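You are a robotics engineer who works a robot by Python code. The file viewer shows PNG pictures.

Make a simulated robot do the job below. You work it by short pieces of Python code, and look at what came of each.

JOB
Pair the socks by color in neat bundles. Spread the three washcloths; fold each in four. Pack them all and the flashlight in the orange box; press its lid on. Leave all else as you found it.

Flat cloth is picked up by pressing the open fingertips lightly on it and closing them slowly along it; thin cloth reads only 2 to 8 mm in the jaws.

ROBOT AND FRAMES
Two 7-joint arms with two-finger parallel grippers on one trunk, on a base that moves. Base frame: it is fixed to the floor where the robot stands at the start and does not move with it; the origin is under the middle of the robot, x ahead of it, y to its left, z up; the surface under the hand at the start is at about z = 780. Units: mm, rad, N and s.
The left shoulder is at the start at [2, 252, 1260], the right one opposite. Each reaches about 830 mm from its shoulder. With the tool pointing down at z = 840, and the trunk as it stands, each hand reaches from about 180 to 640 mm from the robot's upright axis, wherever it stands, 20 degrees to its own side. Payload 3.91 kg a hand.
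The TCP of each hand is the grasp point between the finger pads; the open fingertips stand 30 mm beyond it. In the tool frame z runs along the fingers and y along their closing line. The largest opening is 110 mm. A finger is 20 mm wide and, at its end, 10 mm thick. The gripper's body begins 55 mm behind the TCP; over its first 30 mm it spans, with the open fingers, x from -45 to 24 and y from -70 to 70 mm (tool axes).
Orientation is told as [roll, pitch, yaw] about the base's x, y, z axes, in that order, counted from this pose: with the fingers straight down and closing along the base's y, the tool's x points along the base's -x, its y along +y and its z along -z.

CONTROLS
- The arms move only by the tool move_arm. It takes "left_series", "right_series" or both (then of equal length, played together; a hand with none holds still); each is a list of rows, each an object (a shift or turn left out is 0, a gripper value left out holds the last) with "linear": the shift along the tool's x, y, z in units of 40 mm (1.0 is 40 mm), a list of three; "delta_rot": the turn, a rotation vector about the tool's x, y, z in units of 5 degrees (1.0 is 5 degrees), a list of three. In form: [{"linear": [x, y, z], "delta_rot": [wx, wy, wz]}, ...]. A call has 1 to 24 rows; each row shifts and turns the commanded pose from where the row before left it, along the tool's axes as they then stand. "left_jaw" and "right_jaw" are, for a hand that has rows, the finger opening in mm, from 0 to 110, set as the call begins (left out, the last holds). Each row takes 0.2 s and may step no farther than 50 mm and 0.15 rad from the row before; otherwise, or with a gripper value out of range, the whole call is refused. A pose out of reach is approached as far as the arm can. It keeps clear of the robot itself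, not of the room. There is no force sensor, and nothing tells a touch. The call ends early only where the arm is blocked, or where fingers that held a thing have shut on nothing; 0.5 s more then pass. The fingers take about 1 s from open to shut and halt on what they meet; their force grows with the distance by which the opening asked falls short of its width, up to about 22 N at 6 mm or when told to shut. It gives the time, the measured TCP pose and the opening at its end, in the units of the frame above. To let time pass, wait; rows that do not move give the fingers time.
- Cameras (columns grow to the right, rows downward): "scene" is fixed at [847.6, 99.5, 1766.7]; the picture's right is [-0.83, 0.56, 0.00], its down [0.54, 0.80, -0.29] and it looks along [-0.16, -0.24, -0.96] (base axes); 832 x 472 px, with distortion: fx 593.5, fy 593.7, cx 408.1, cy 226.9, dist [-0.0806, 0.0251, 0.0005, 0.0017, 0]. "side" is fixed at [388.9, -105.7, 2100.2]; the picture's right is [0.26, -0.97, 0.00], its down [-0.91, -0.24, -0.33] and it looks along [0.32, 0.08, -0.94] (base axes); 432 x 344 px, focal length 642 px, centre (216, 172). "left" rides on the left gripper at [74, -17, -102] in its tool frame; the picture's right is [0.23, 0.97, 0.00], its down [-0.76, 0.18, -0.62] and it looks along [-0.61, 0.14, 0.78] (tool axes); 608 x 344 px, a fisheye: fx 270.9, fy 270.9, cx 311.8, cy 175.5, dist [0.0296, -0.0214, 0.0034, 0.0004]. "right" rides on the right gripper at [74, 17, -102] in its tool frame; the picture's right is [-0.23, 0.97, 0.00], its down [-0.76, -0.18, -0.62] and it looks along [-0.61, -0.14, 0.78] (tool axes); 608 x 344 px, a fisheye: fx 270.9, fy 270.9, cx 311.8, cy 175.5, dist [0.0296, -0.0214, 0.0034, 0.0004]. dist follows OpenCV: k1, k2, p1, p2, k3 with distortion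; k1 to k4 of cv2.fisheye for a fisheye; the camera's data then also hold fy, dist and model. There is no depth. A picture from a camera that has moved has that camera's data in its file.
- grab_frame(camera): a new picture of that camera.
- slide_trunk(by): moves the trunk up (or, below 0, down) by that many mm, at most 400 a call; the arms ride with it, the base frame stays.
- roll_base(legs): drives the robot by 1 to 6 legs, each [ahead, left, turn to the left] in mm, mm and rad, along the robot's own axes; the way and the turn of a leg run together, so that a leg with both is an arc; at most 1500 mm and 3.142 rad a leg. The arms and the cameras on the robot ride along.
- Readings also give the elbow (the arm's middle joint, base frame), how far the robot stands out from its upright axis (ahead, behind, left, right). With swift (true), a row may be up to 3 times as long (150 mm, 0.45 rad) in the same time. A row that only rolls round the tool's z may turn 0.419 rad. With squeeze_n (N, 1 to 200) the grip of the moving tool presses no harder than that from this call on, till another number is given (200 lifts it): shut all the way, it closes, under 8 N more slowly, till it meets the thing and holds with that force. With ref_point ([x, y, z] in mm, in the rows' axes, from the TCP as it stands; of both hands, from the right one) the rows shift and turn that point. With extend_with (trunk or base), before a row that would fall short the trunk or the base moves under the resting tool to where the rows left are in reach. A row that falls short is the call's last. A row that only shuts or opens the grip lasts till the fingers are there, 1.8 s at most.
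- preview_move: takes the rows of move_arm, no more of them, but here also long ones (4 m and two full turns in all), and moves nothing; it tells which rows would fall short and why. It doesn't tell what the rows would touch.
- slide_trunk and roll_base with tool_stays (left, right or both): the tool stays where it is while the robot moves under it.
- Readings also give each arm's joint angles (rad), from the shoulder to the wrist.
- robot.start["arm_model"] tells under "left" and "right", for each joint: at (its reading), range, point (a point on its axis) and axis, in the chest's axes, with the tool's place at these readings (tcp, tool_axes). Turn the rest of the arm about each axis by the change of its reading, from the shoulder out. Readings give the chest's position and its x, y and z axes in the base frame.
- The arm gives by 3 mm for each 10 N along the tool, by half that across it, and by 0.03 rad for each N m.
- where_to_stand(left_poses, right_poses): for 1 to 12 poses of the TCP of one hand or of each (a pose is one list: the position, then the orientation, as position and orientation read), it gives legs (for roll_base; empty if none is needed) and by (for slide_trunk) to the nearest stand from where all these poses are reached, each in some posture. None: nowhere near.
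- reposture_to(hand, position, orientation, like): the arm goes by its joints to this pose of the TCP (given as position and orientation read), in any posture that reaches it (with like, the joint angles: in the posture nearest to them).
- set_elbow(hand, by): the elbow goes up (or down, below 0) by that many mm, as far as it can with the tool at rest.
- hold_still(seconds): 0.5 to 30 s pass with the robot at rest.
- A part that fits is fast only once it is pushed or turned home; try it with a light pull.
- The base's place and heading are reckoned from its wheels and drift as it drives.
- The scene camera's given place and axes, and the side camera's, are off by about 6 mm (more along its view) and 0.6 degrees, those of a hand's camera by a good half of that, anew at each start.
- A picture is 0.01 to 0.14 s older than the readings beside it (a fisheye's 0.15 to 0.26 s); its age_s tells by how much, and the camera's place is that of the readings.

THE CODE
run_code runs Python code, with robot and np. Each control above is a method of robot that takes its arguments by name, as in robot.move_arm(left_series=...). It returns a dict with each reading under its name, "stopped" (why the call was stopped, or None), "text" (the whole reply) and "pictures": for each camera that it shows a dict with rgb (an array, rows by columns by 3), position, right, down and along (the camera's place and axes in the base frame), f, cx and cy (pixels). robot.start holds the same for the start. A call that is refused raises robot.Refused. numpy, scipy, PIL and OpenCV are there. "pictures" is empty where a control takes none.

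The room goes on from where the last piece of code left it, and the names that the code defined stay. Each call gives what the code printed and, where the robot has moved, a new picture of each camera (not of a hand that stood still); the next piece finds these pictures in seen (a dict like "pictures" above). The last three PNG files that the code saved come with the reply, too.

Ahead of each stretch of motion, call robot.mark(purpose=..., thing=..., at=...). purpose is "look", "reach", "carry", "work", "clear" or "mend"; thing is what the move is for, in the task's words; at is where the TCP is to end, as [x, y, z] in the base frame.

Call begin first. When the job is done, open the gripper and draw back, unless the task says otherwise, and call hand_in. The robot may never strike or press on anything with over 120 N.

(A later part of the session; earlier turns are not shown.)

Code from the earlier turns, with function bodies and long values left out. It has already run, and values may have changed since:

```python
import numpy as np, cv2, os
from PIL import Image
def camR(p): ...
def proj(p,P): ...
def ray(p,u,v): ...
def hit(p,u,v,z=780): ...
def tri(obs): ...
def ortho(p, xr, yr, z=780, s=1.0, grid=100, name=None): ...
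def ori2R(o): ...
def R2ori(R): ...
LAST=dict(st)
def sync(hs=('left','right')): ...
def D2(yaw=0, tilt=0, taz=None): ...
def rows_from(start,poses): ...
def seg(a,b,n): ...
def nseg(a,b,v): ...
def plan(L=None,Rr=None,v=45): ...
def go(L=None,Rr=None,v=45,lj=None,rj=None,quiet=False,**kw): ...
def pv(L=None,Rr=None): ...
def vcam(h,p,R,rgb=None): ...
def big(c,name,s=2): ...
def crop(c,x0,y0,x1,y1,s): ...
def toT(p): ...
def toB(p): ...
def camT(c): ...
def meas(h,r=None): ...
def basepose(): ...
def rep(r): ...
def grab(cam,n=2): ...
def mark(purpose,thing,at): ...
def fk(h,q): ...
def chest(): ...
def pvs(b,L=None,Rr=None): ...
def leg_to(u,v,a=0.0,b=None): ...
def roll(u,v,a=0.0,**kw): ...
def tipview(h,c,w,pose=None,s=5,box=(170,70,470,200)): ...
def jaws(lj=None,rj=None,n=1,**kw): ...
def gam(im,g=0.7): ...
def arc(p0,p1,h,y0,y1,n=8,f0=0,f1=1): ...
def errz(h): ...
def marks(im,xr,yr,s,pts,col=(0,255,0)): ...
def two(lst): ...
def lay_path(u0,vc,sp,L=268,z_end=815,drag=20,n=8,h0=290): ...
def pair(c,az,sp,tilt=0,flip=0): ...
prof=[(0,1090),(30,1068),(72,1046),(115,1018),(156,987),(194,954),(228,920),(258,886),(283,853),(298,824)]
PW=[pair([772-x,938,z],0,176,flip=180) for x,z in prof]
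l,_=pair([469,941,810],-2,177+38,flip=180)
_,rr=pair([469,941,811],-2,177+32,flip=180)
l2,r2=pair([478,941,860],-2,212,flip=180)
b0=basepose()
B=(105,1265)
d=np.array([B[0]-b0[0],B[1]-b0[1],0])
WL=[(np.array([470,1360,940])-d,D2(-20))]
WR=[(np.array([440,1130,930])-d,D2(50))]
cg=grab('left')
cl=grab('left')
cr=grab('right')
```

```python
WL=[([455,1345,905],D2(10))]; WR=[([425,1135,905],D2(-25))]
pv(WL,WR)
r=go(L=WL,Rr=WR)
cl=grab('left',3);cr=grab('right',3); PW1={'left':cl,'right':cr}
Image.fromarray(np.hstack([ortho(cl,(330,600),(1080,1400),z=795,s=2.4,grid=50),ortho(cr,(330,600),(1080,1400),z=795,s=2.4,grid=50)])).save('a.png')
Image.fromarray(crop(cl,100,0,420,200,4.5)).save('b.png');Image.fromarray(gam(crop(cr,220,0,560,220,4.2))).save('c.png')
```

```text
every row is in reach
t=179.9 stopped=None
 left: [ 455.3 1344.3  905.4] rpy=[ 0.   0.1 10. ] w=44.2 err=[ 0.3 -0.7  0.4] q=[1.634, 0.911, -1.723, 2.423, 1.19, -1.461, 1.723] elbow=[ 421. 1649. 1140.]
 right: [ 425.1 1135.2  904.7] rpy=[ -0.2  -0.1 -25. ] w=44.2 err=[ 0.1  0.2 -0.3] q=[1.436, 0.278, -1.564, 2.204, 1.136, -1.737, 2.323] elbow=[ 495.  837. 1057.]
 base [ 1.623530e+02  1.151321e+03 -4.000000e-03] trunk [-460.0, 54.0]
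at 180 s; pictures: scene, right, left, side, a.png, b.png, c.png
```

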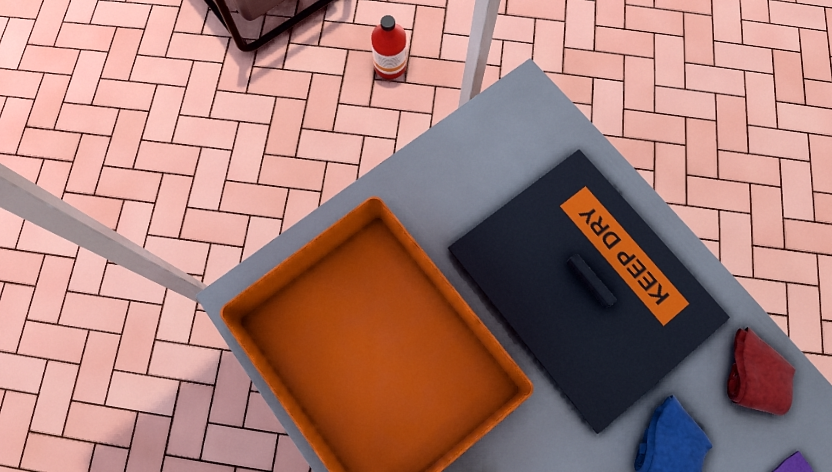

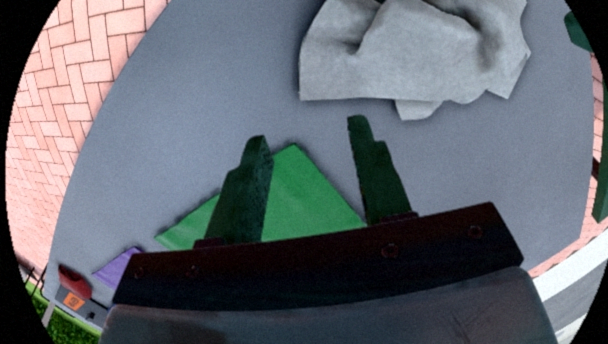

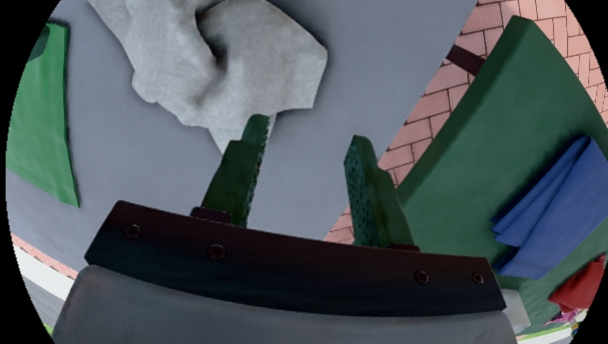

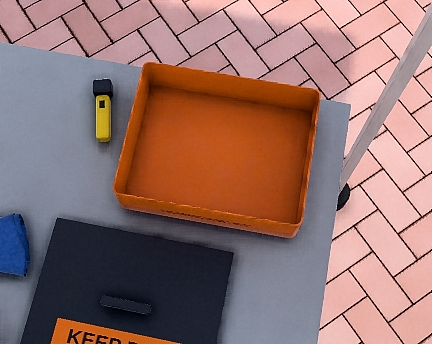

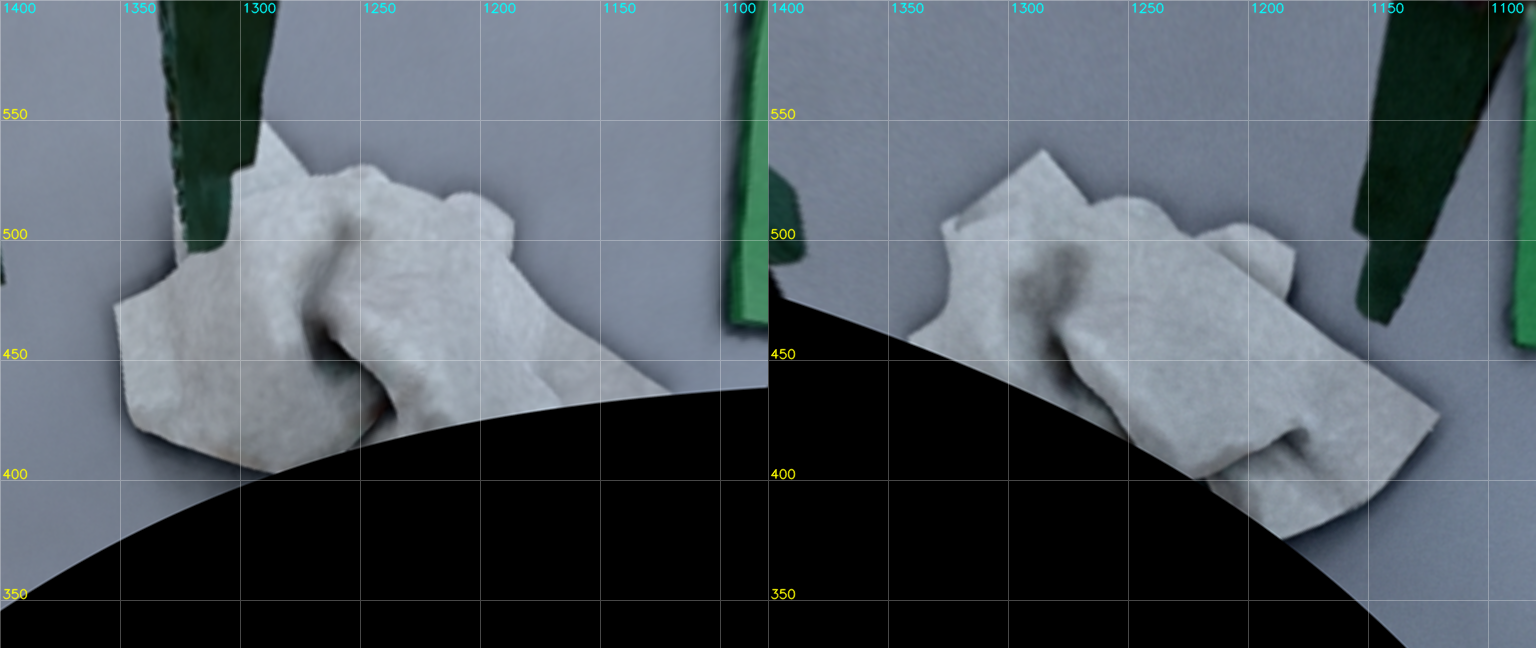

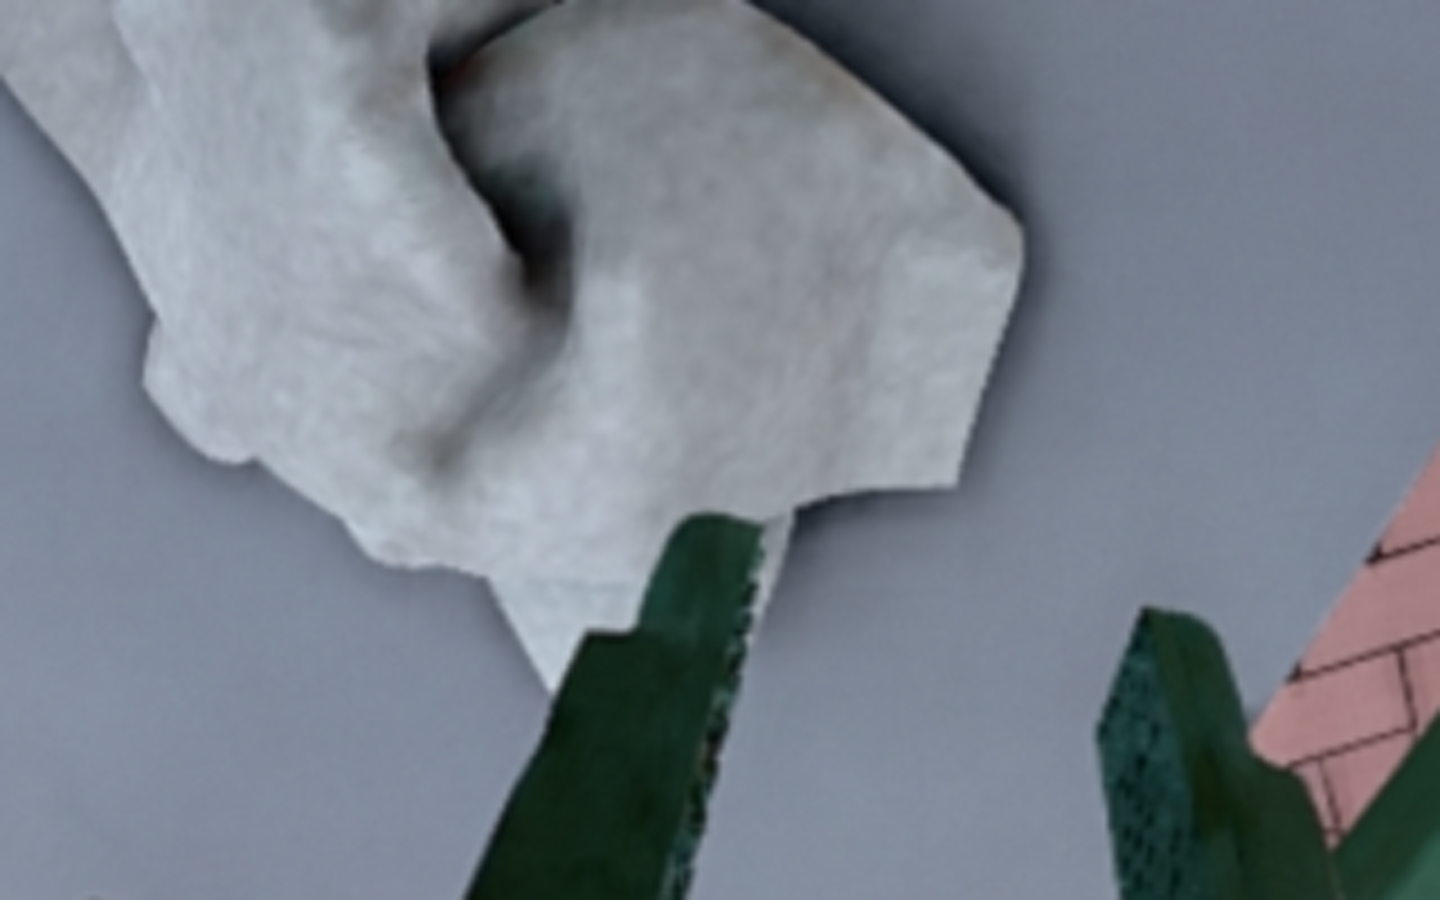

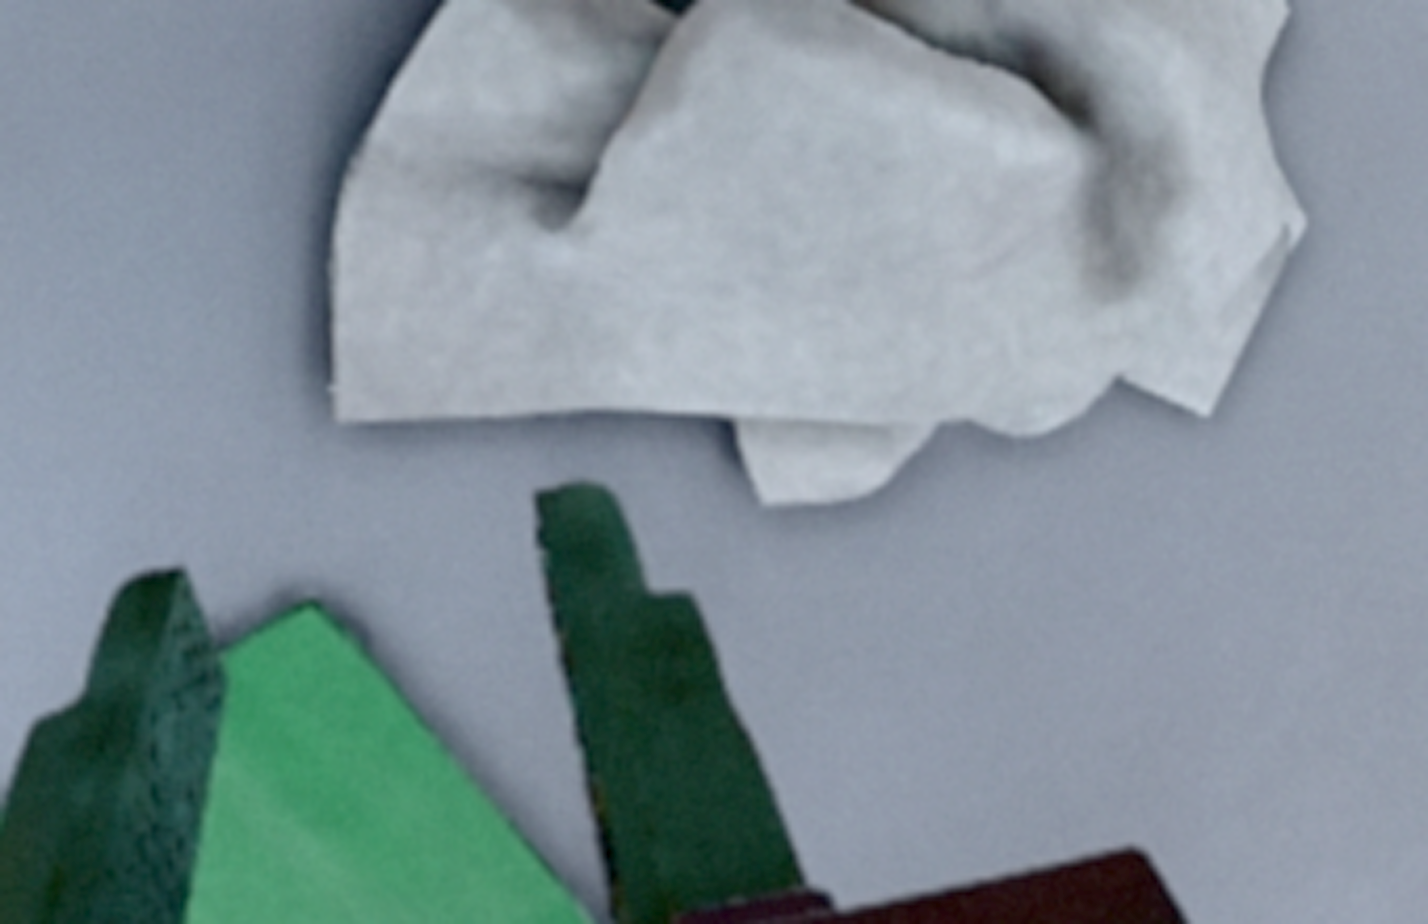

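```python
G=np.array([437,1154,0.])
WR=[(G+[0,0,850],D2(-38)),(G+[0,0,820],None),(G+[0,0,807.5],None)]
WL=[([480,1400,930],D2(20)),([500,1430,940],D2(25)),([505,1435,940],None)]
pv(WL,WR)
r=go(L=WL,Rr=WR,v=[35,20,6],rj=41)
cr=grab('right'); big(cr,'a.png')
```

```text
every row is in reach
t=181.6 stopped=None
 left: [ 504.4 1434.2  940.9] rpy=[ 0.  -0.2 24.8] w=44.2 err=[-0.6 -0.8  0.9] q=[1.744, 1.18, -1.66, 2.318, 1.361, -1.44, 1.59] elbow=[ 355. 1700. 1177.]
 right: [ 437.1 1153.9  811.4] rpy=[  0.1  -0.1 -37.9] w=41.0 err=[ 0.1 -0.1  3.9] q=[1.29, 0.248, -1.665, 1.983, 0.929, -1.595, 2.414] elbow=[ 469.  847. 1012.]
 base [ 1.623590e+02  1.151421e+03 -4.000000e-03] trunk [-460.0, 54.0]
at 182 s; pictures: scene, right, left, side, a.png
```

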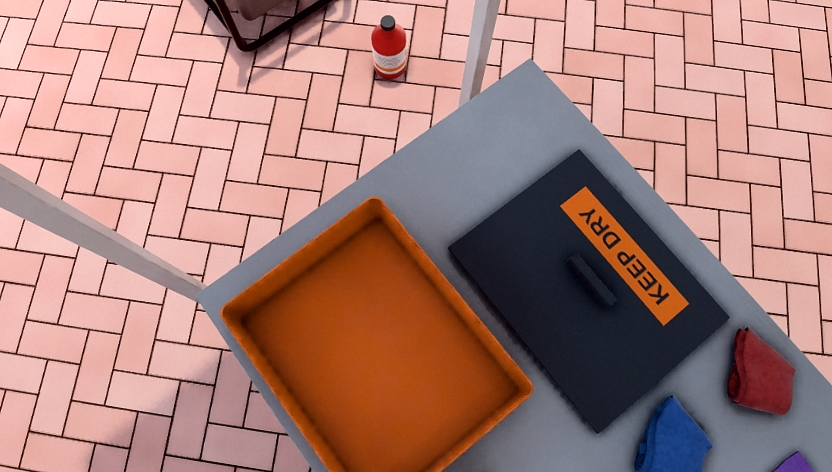

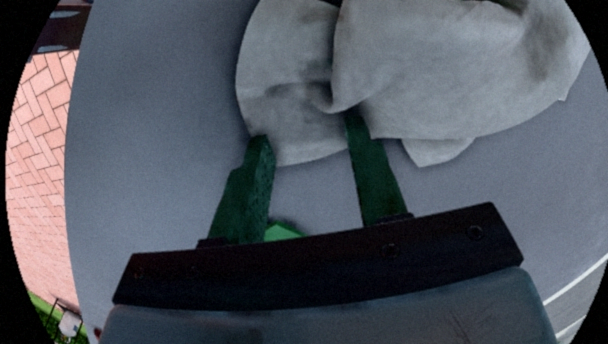

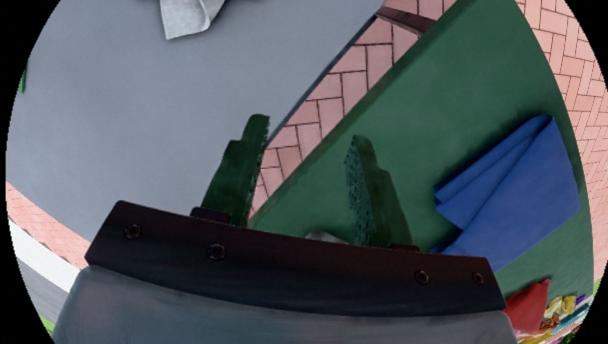

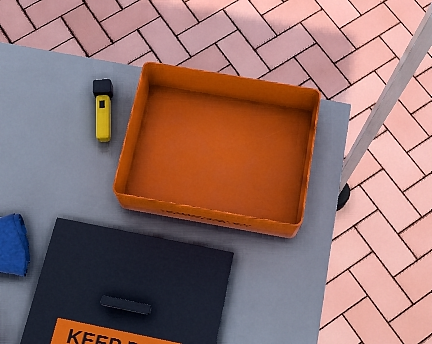

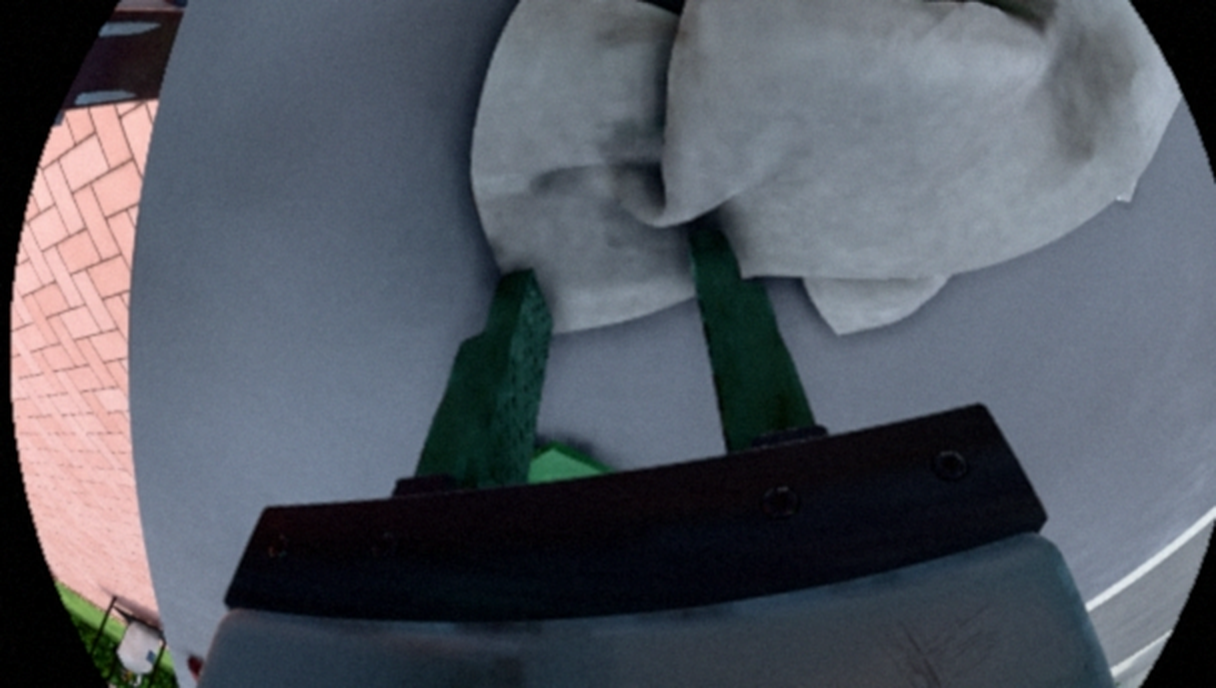

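```python
r=jaws(rj=0)
if LAST['right_grip_width']>2.5:
    mark('work','white washcloth',[730,1205,840])
    WR=[(G+[0,3,835],None),([455,1195,950],D2(-38)),([540,1215,975],D2(-40)),([650,1215,905],D2(-42)),([730,1205,840],D2(-42))]
    pv(Rr=WR)
    r=go(Rr=WR,v=[15,30,30,30,30])
cl=grab('left',2);cr=grab('right',2)
ortho(cl,(300,850),(1000,1500),z=785,s=1.7,grid=50,name='a.png'); ortho(cr,(300,850),(1000,1500),z=785,s=1.7,grid=50,name='b.png');
```

```text
t=186.7 stopped=None
 left: [ 504.8 1434.8  940.8] rpy=[ 0.  -0.2 24.8] w=44.2 err=[-0.2 -0.2  0.8] q=[1.745, 1.182, -1.66, 2.316, 1.361, -1.44, 1.588] elbow=[ 355. 1700. 1177.]
 right: [ 437.3 1154.4  811.2] rpy=[  0.2   0.1 -37.9] w=6.2 err=[0.3 0.4 3.7] q=[1.288, 0.248, -1.662, 1.983, 0.927, -1.593, 2.414] elbow=[ 469.  847. 1011.]
 base [ 1.623590e+02  1.151421e+03 -4.000000e-03] trunk [-460.0, 54.0]
every row is in reach
t=191.3 stopped=None
 left: [ 504.7 1434.6  940.6] rpy=[ 0.  -0.2 24.8] w=44.2 err=[-0.3 -0.4  0.6] q=[1.744, 1.182, -1.66, 2.318, 1.361, -1.44, 1.588] elbow=[ 355. 1700. 1177.]
 right: [ 730.1 1204.6  840.5] rpy=[  0.    0.  -41.8] w=4.3 err=[ 0.1 -0.4  0.5] q=[1.548, -0.262, -1.431, 0.508, 1.201, -1.382, 1.506] elbow=[ 496. 1014. 1098.]
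 base [ 1.623590e+02  1.151421e+03 -4.000000e-03] trunk [-460.0, 54.0]
at 192 s; pictures: scene, right, side, a.png, b.png
```

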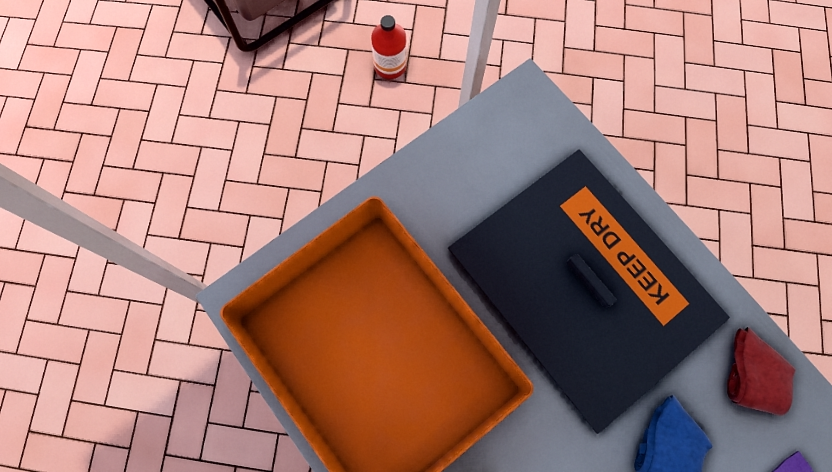

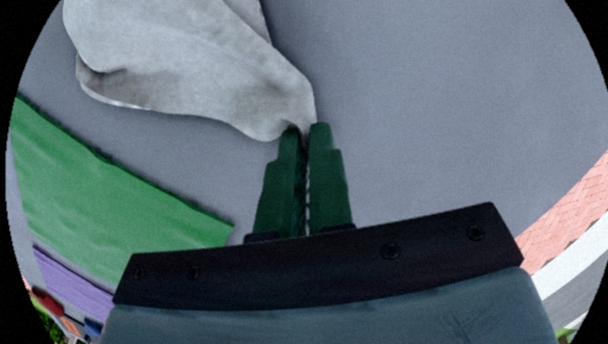

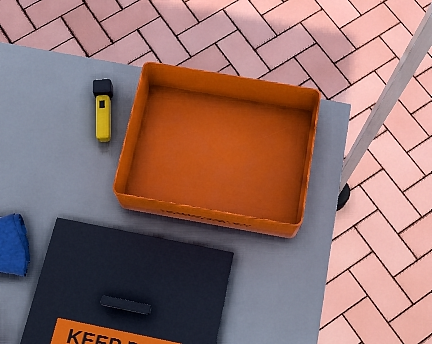

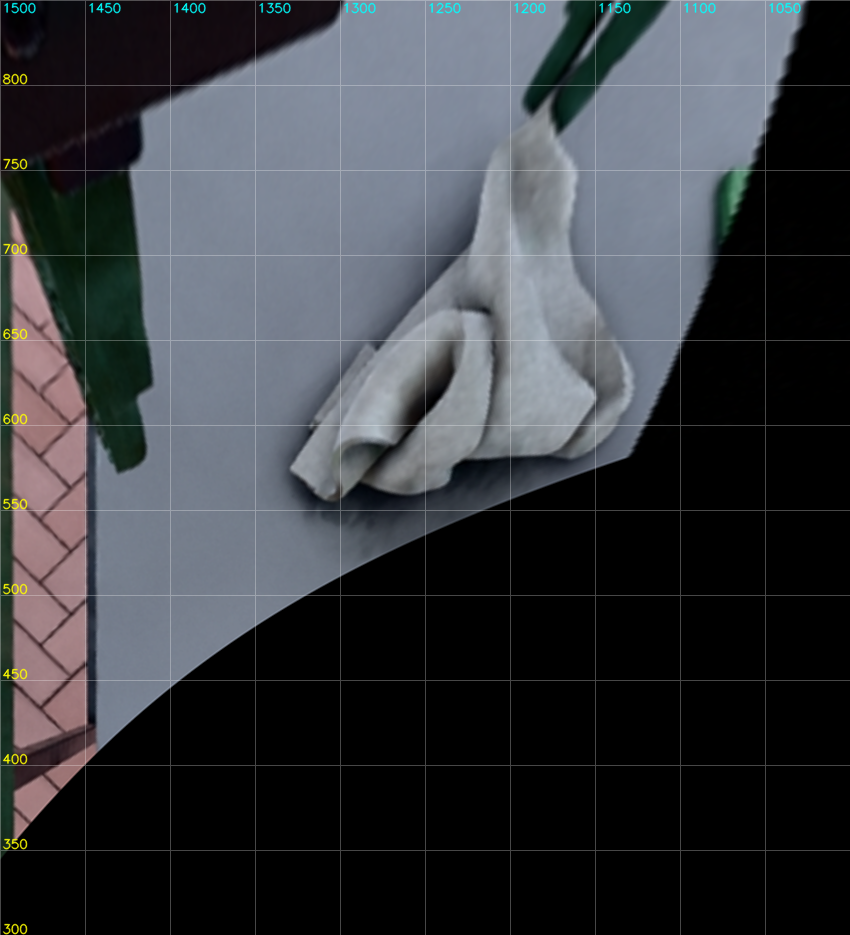

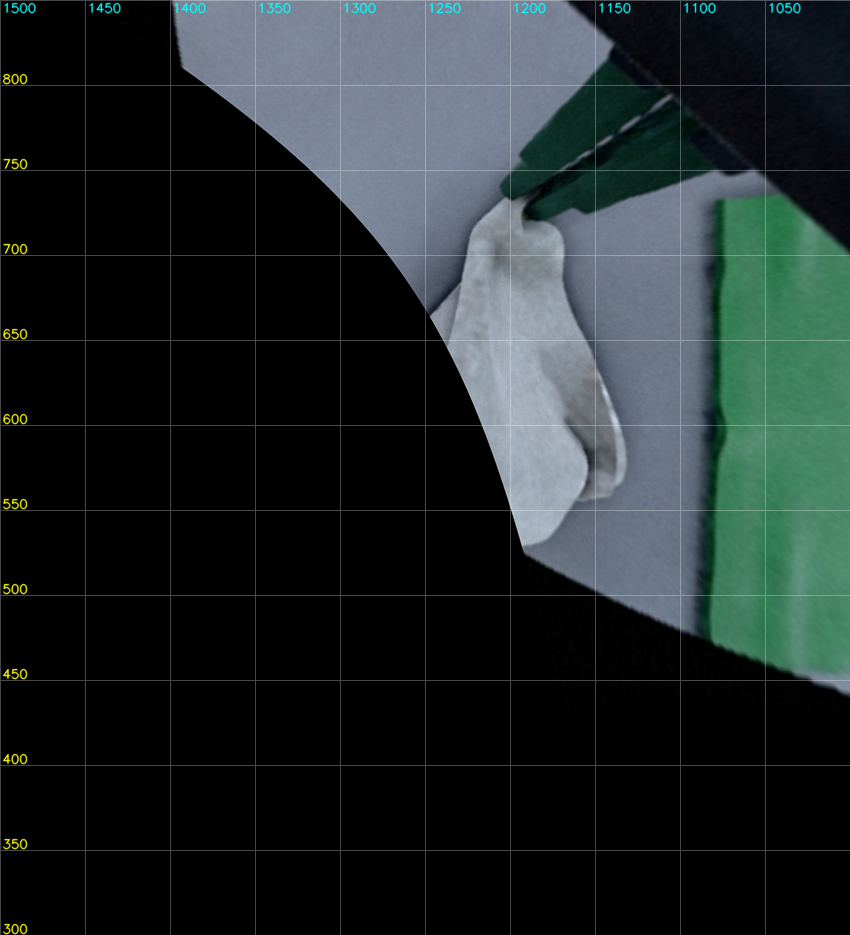

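```python
mark('work','white washcloth',[600,1215,1200])
WR=[([680,1210,950],D2(-42)),([610,1215,1100],D2(-42,15,40)),([600,1215,1200],D2(-42,28,40))]
WL=[([500,1440,960],D2(0)),([500,1460,1010],D2(-40,20)),([500,1465,1050],D2(-65,35))]
pv(WL,WR)
r=go(L=WL,Rr=WR,v=35)
robot.hold_still(seconds=1.0)
cl=grab('left',1);cr=grab('right',1); big(cl,'a.png');big(cr,'b.png')
```

```text
every row is in reach
t=195.0 stopped=None
 left: [ 500.5 1464.7 1051.1] rpy=[  0.2 -34.9 -65. ] w=44.2 err=[ 0.5 -0.3  1.1] q=[1.817, 1.67, -1.48, 2.37, 1.862, -1.021, -0.51] elbow=[ 199. 1738. 1207.]
 right: [ 600.1 1214.5 1199.9] rpy=[ 27.9  -3.6 -43.1] w=4.3 err=[ 0.1 -0.5 -0.1] q=[1.908, 0.12, -1.07, 1.784, 1.279, -1.758, 2.288] elbow=[ 534.  886. 1220.]
 base [ 1.623590e+02  1.151421e+03 -4.000000e-03] trunk [-460.0, 54.0]
at 197 s; pictures: scene, right, left, side, a.png, b.png
```

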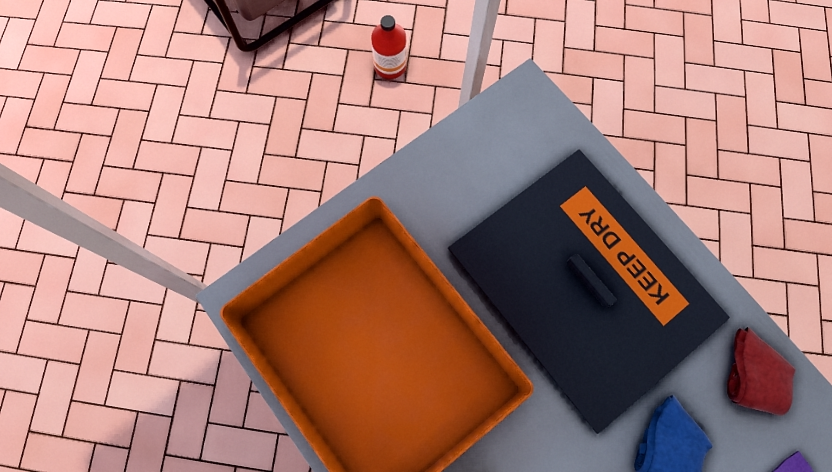

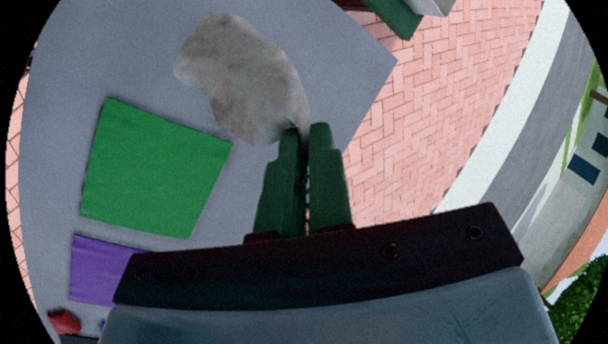

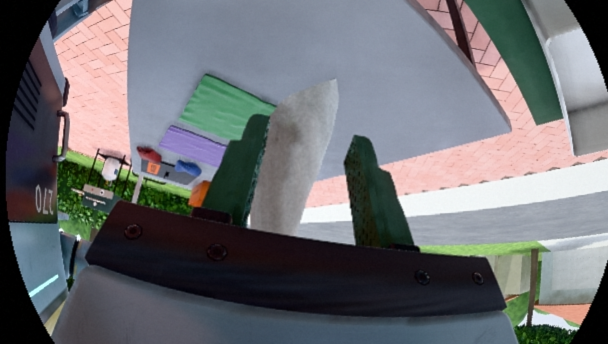

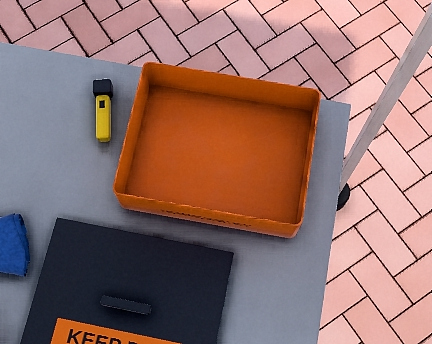

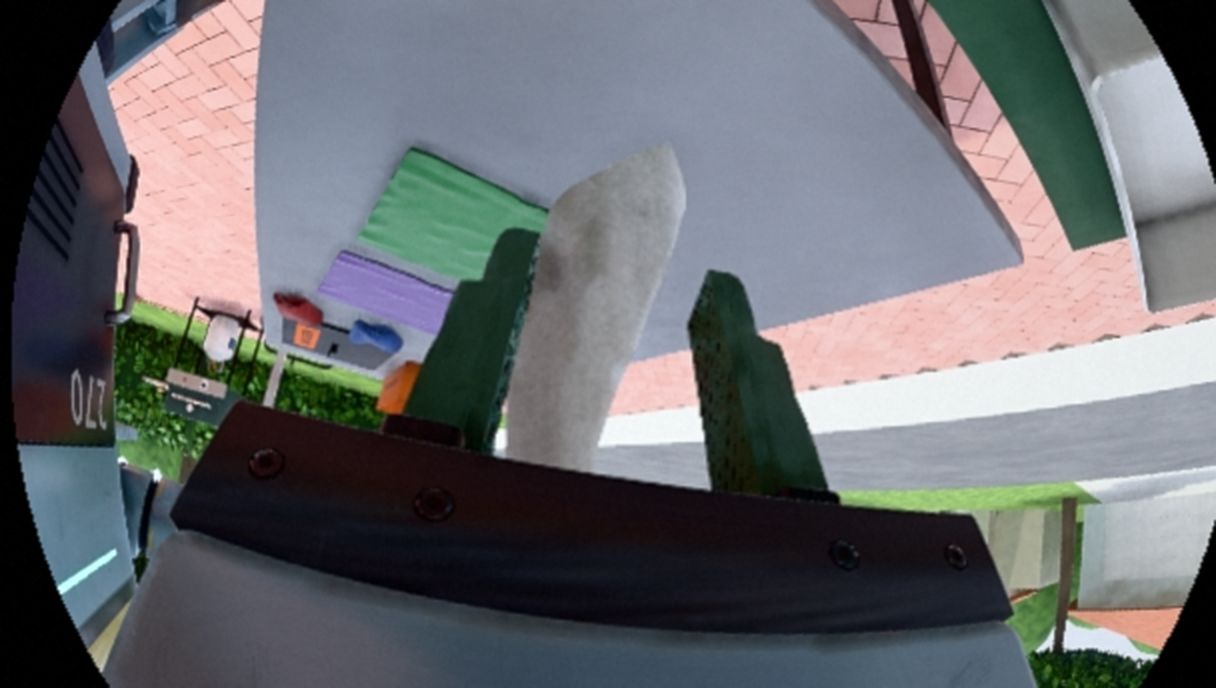

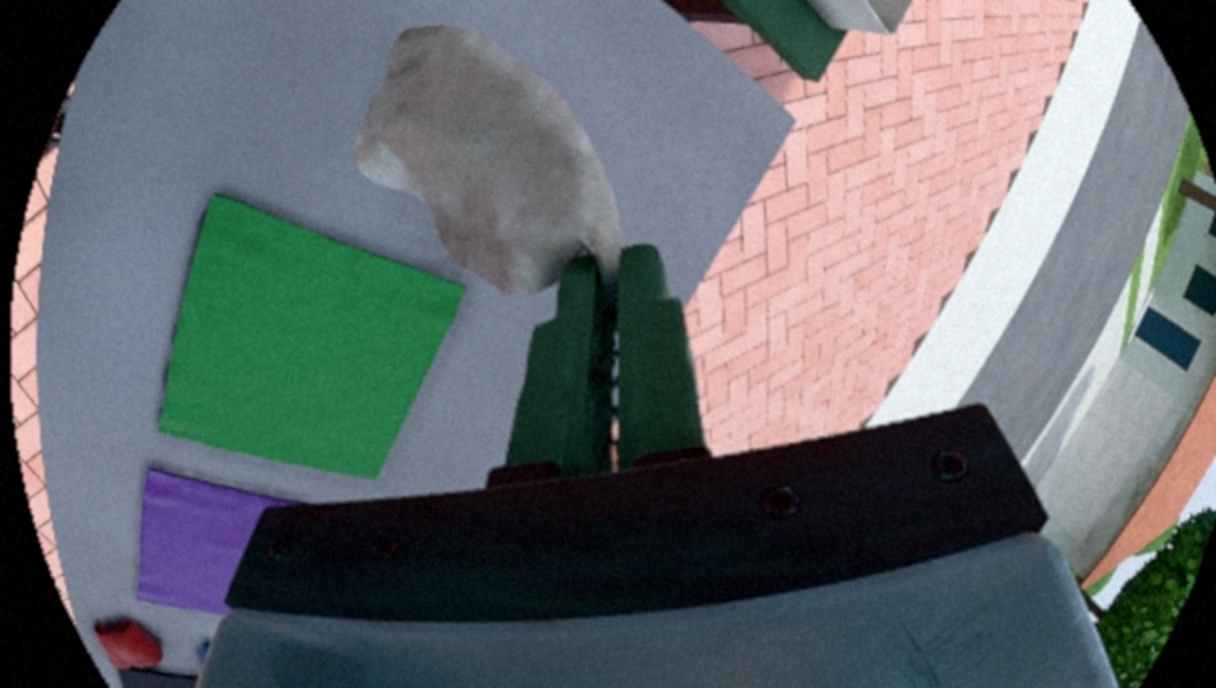

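```python
def vertview(c,p0,az,sr=(-200,200),zr=(760,1220),s=2):
    a=np.radians(az); t=np.array([np.cos(a),np.sin(a),0])
    S_,Z_=np.meshgrid(np.arange(sr[0],sr[1],1/s),np.arange(zr[1],zr[0],-1/s))
    P=np.array([p0[0],p0[1],0.])+S_[...,None]*t+Z_[...,None]*np.array([0,0,1.])
    uv=proj(c,P).astype(np.float32); im=np.ascontiguousarray(cv2.remap(c['rgb'],uv[...,0],uv[...,1],cv2.INTER_CUBIC))
    for z in range(800,zr[1],50):
        r_=int((zr[1]-z)*s); cv2.line(im,(0,r_),(25,r_),(255,255,0),1); cv2.putText(im,str(z),(28,r_+4),0,0.42,(255,255,0),1)
    for x in range(sr[0],sr[1],50):
        c_=int((x-sr[0])*s); cv2.line(im,(c_,0),(c_,12),(0,255,255),1); cv2.putText(im,str(x),(c_+2,24),0,0.42,(0,255,255),1)
    return im
cl=grab('left',1);cr=grab('right',1)
tip=meas('right')[0]+meas('right')[1][:,2]*30; print(tip,cl['position'],cr['position'])
dv=tip-cl['position']; az=np.degrees(np.arctan2(dv[1],dv[0]))-90; print(az)
Image.fromarray(np.hstack([vertview(cl,tip,az),ortho(cr,(420,800),(1030,1410),z=980,s=920/380,grid=50)[:920]])).save('a.png')
```

```text
[ 610.88123503 1223.58955703 1173.4403732 ] [ 432.96990009 1565.17601745 1093.2       ] [ 518.63026598 1246.07778538 1292.5       ]
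-152.48777041788557
at 200 s; pictures: a.png
```

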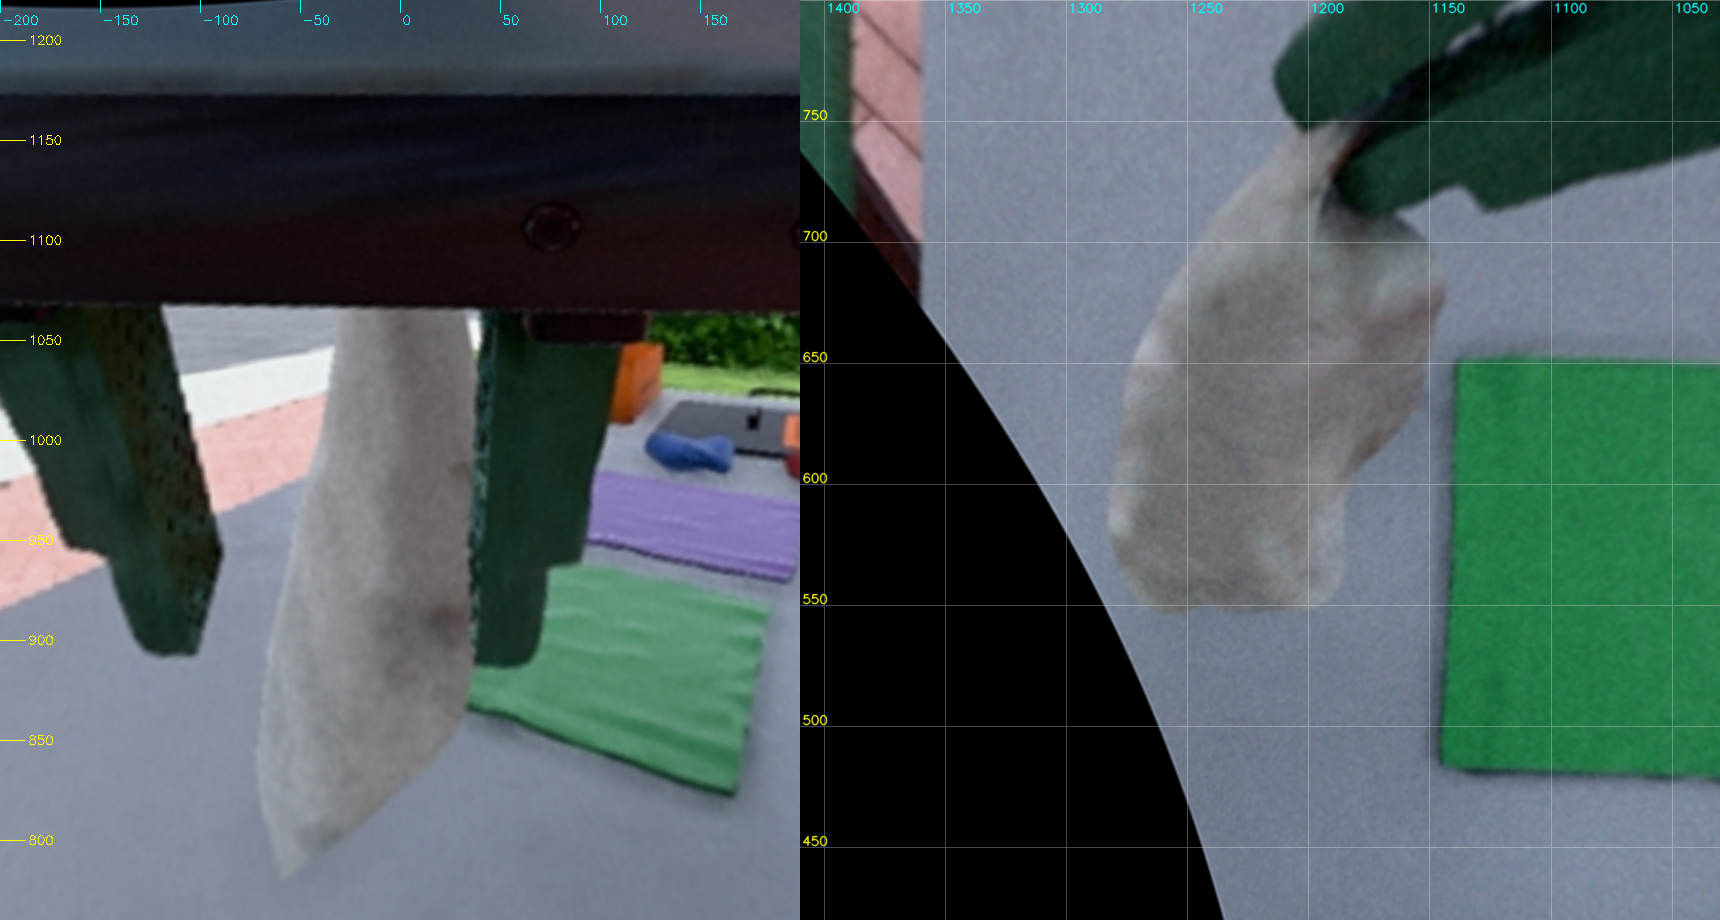

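```python
mark('work','white washcloth',[462,1265,838])
WR=[([790,1268,1185],D2(-15,38,25)),([745,1268,1140],D2(-13,34,20)),([660,1268,1060],D2(-12,28,15)),([570,1267,965],D2(-12,22,10)),([500,1266,885],D2(-12,17,5)),([462,1265,838],D2(-12,14,0))]
WL=[([540,1500,1020],D2(-55,20)),([555,1505,1005],D2(-52,15)),([575,1510,985],D2(-50,10)),([595,1505,965],D2(-47,5)),([610,1495,950],D2(-45)),([620,1480,940],D2(-45))]
pv(WL,WR)
r=go(L=WL,Rr=WR,v=[30,35,42,42,42,35])
cl=grab('left',2);cr=grab('right',2)
ortho(cl,(380,900),(1000,1500),z=785,s=1.7,grid=50,name='a.png'); big(cr,'b.png')
```

```text
every row is in reach
t=205.6 stopped=None
 left: [ 619.7 1479.2  940.5] rpy=[  0.1   0.  -45. ] w=44.2 err=[-0.3 -0.8  0.5] q=[1.792, 1.058, -1.658, 1.861, 1.466, -1.414, 0.028] elbow=[ 390. 1679. 1182.]
 right: [ 462.5 1264.4  838. ] rpy=[  3.2 -13.8 -12.1] w=4.3 err=[ 0.5 -0.6 -0. ] q=[1.436, -0.112, -1.772, 1.735, 0.859, -1.593, 2.114] elbow=[ 491.  966. 1053.]
 base [ 1.623590e+02  1.151421e+03 -4.000000e-03] trunk [-460.0, 54.0]
at 206 s; pictures: scene, right, left, side, a.png, b.png
```

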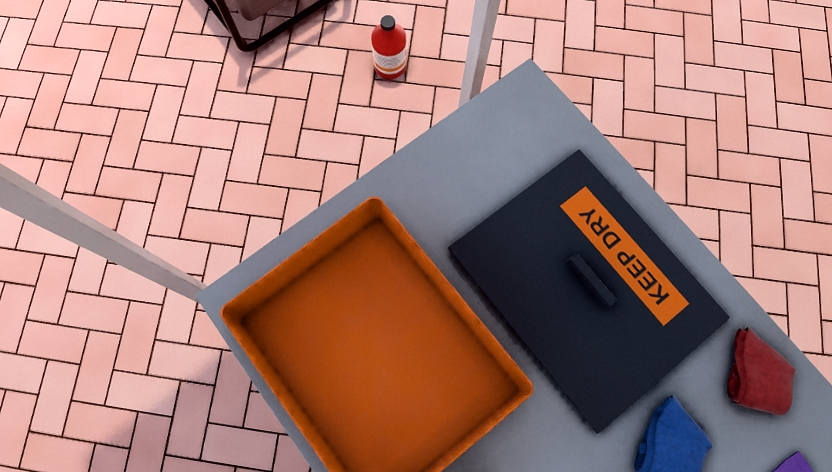

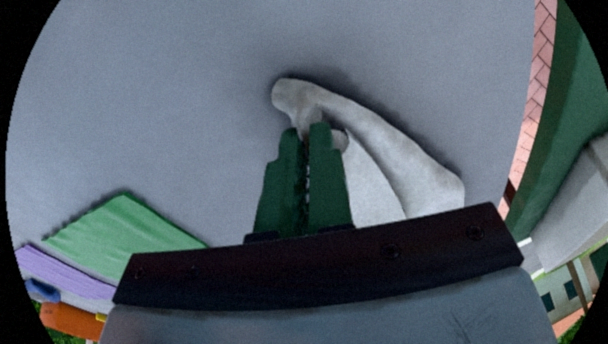

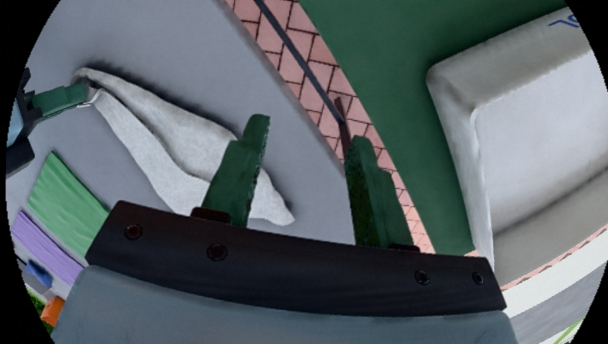

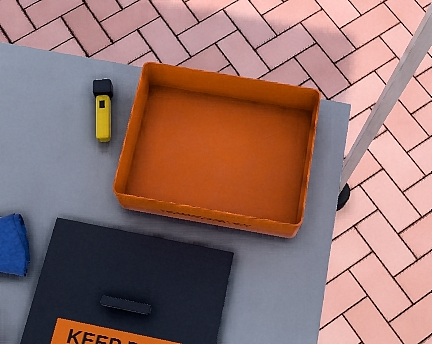

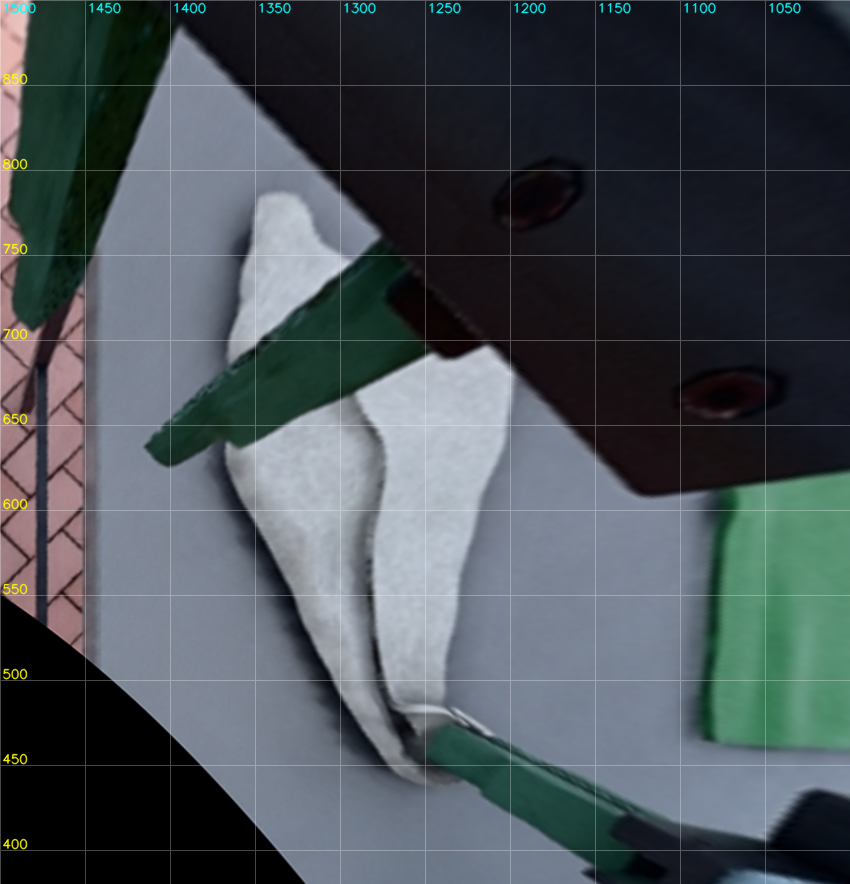

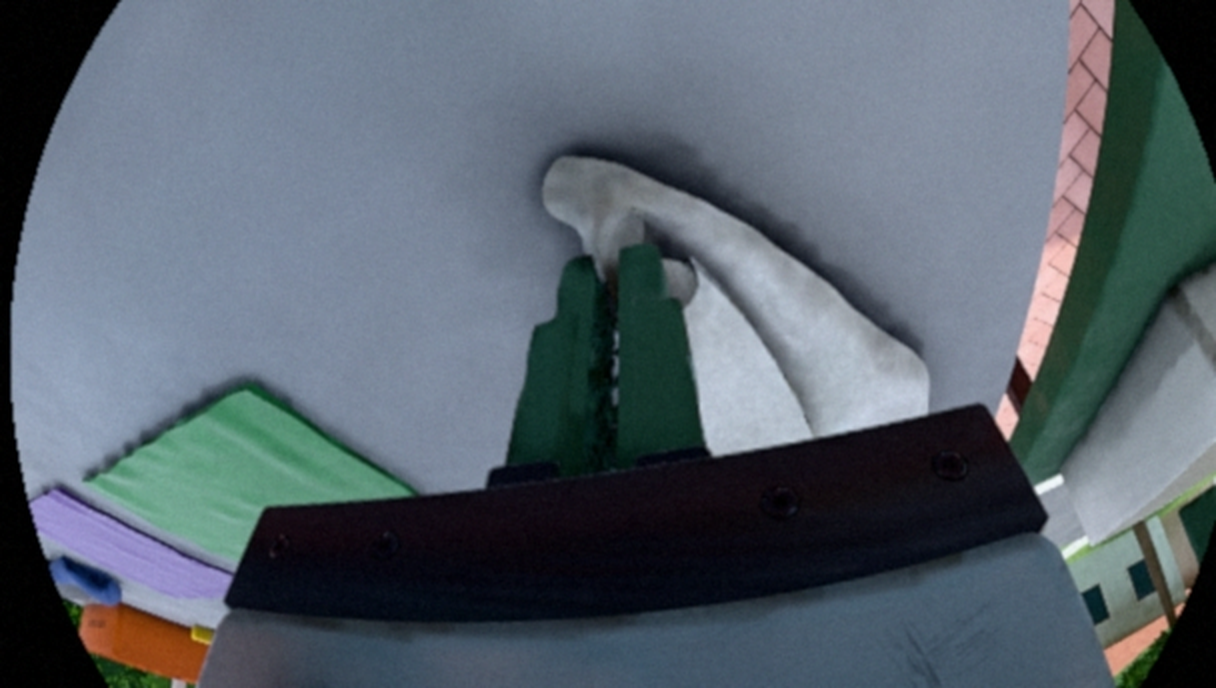

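```python
mark('reach','white washcloth',[730,1285,935])
WL=[([735,1290,935],D2(-50))]
pv(WL)
r=go(L=WL)
cl=grab('left',3)
im=ortho(cl,(480,860),(1130,1430),z=795,s=2.6,grid=50); Image.fromarray(gam(im,1.6)).save('a.png'); Image.fromarray(gam(crop(cl,60,0,460,220,3.5),1.6)).save('b.png')
```

```text
every row is in reach
t=207.7 stopped=None
 left: [ 735.  1290.2  936.4] rpy=[ -0.2   0.1 -50. ] w=44.2 err=[-0.   0.2  1.4] q=[1.784, 0.401, -1.611, 1.271, 1.494, -1.457, 0.007] elbow=[ 518. 1506. 1164.]
 right: [ 463.  1264.9  838.4] rpy=[  3.2 -13.8 -12.1] w=4.3 err=[ 1.  -0.1  0.4] q=[1.44, -0.112, -1.768, 1.737, 0.86, -1.597, 2.114] elbow=[ 492.  966. 1052.]
 base [ 1.623590e+02  1.151421e+03 -4.000000e-03] trunk [-460.0, 54.0]
at 208 s; pictures: scene, left, side, a.png, b.png
```

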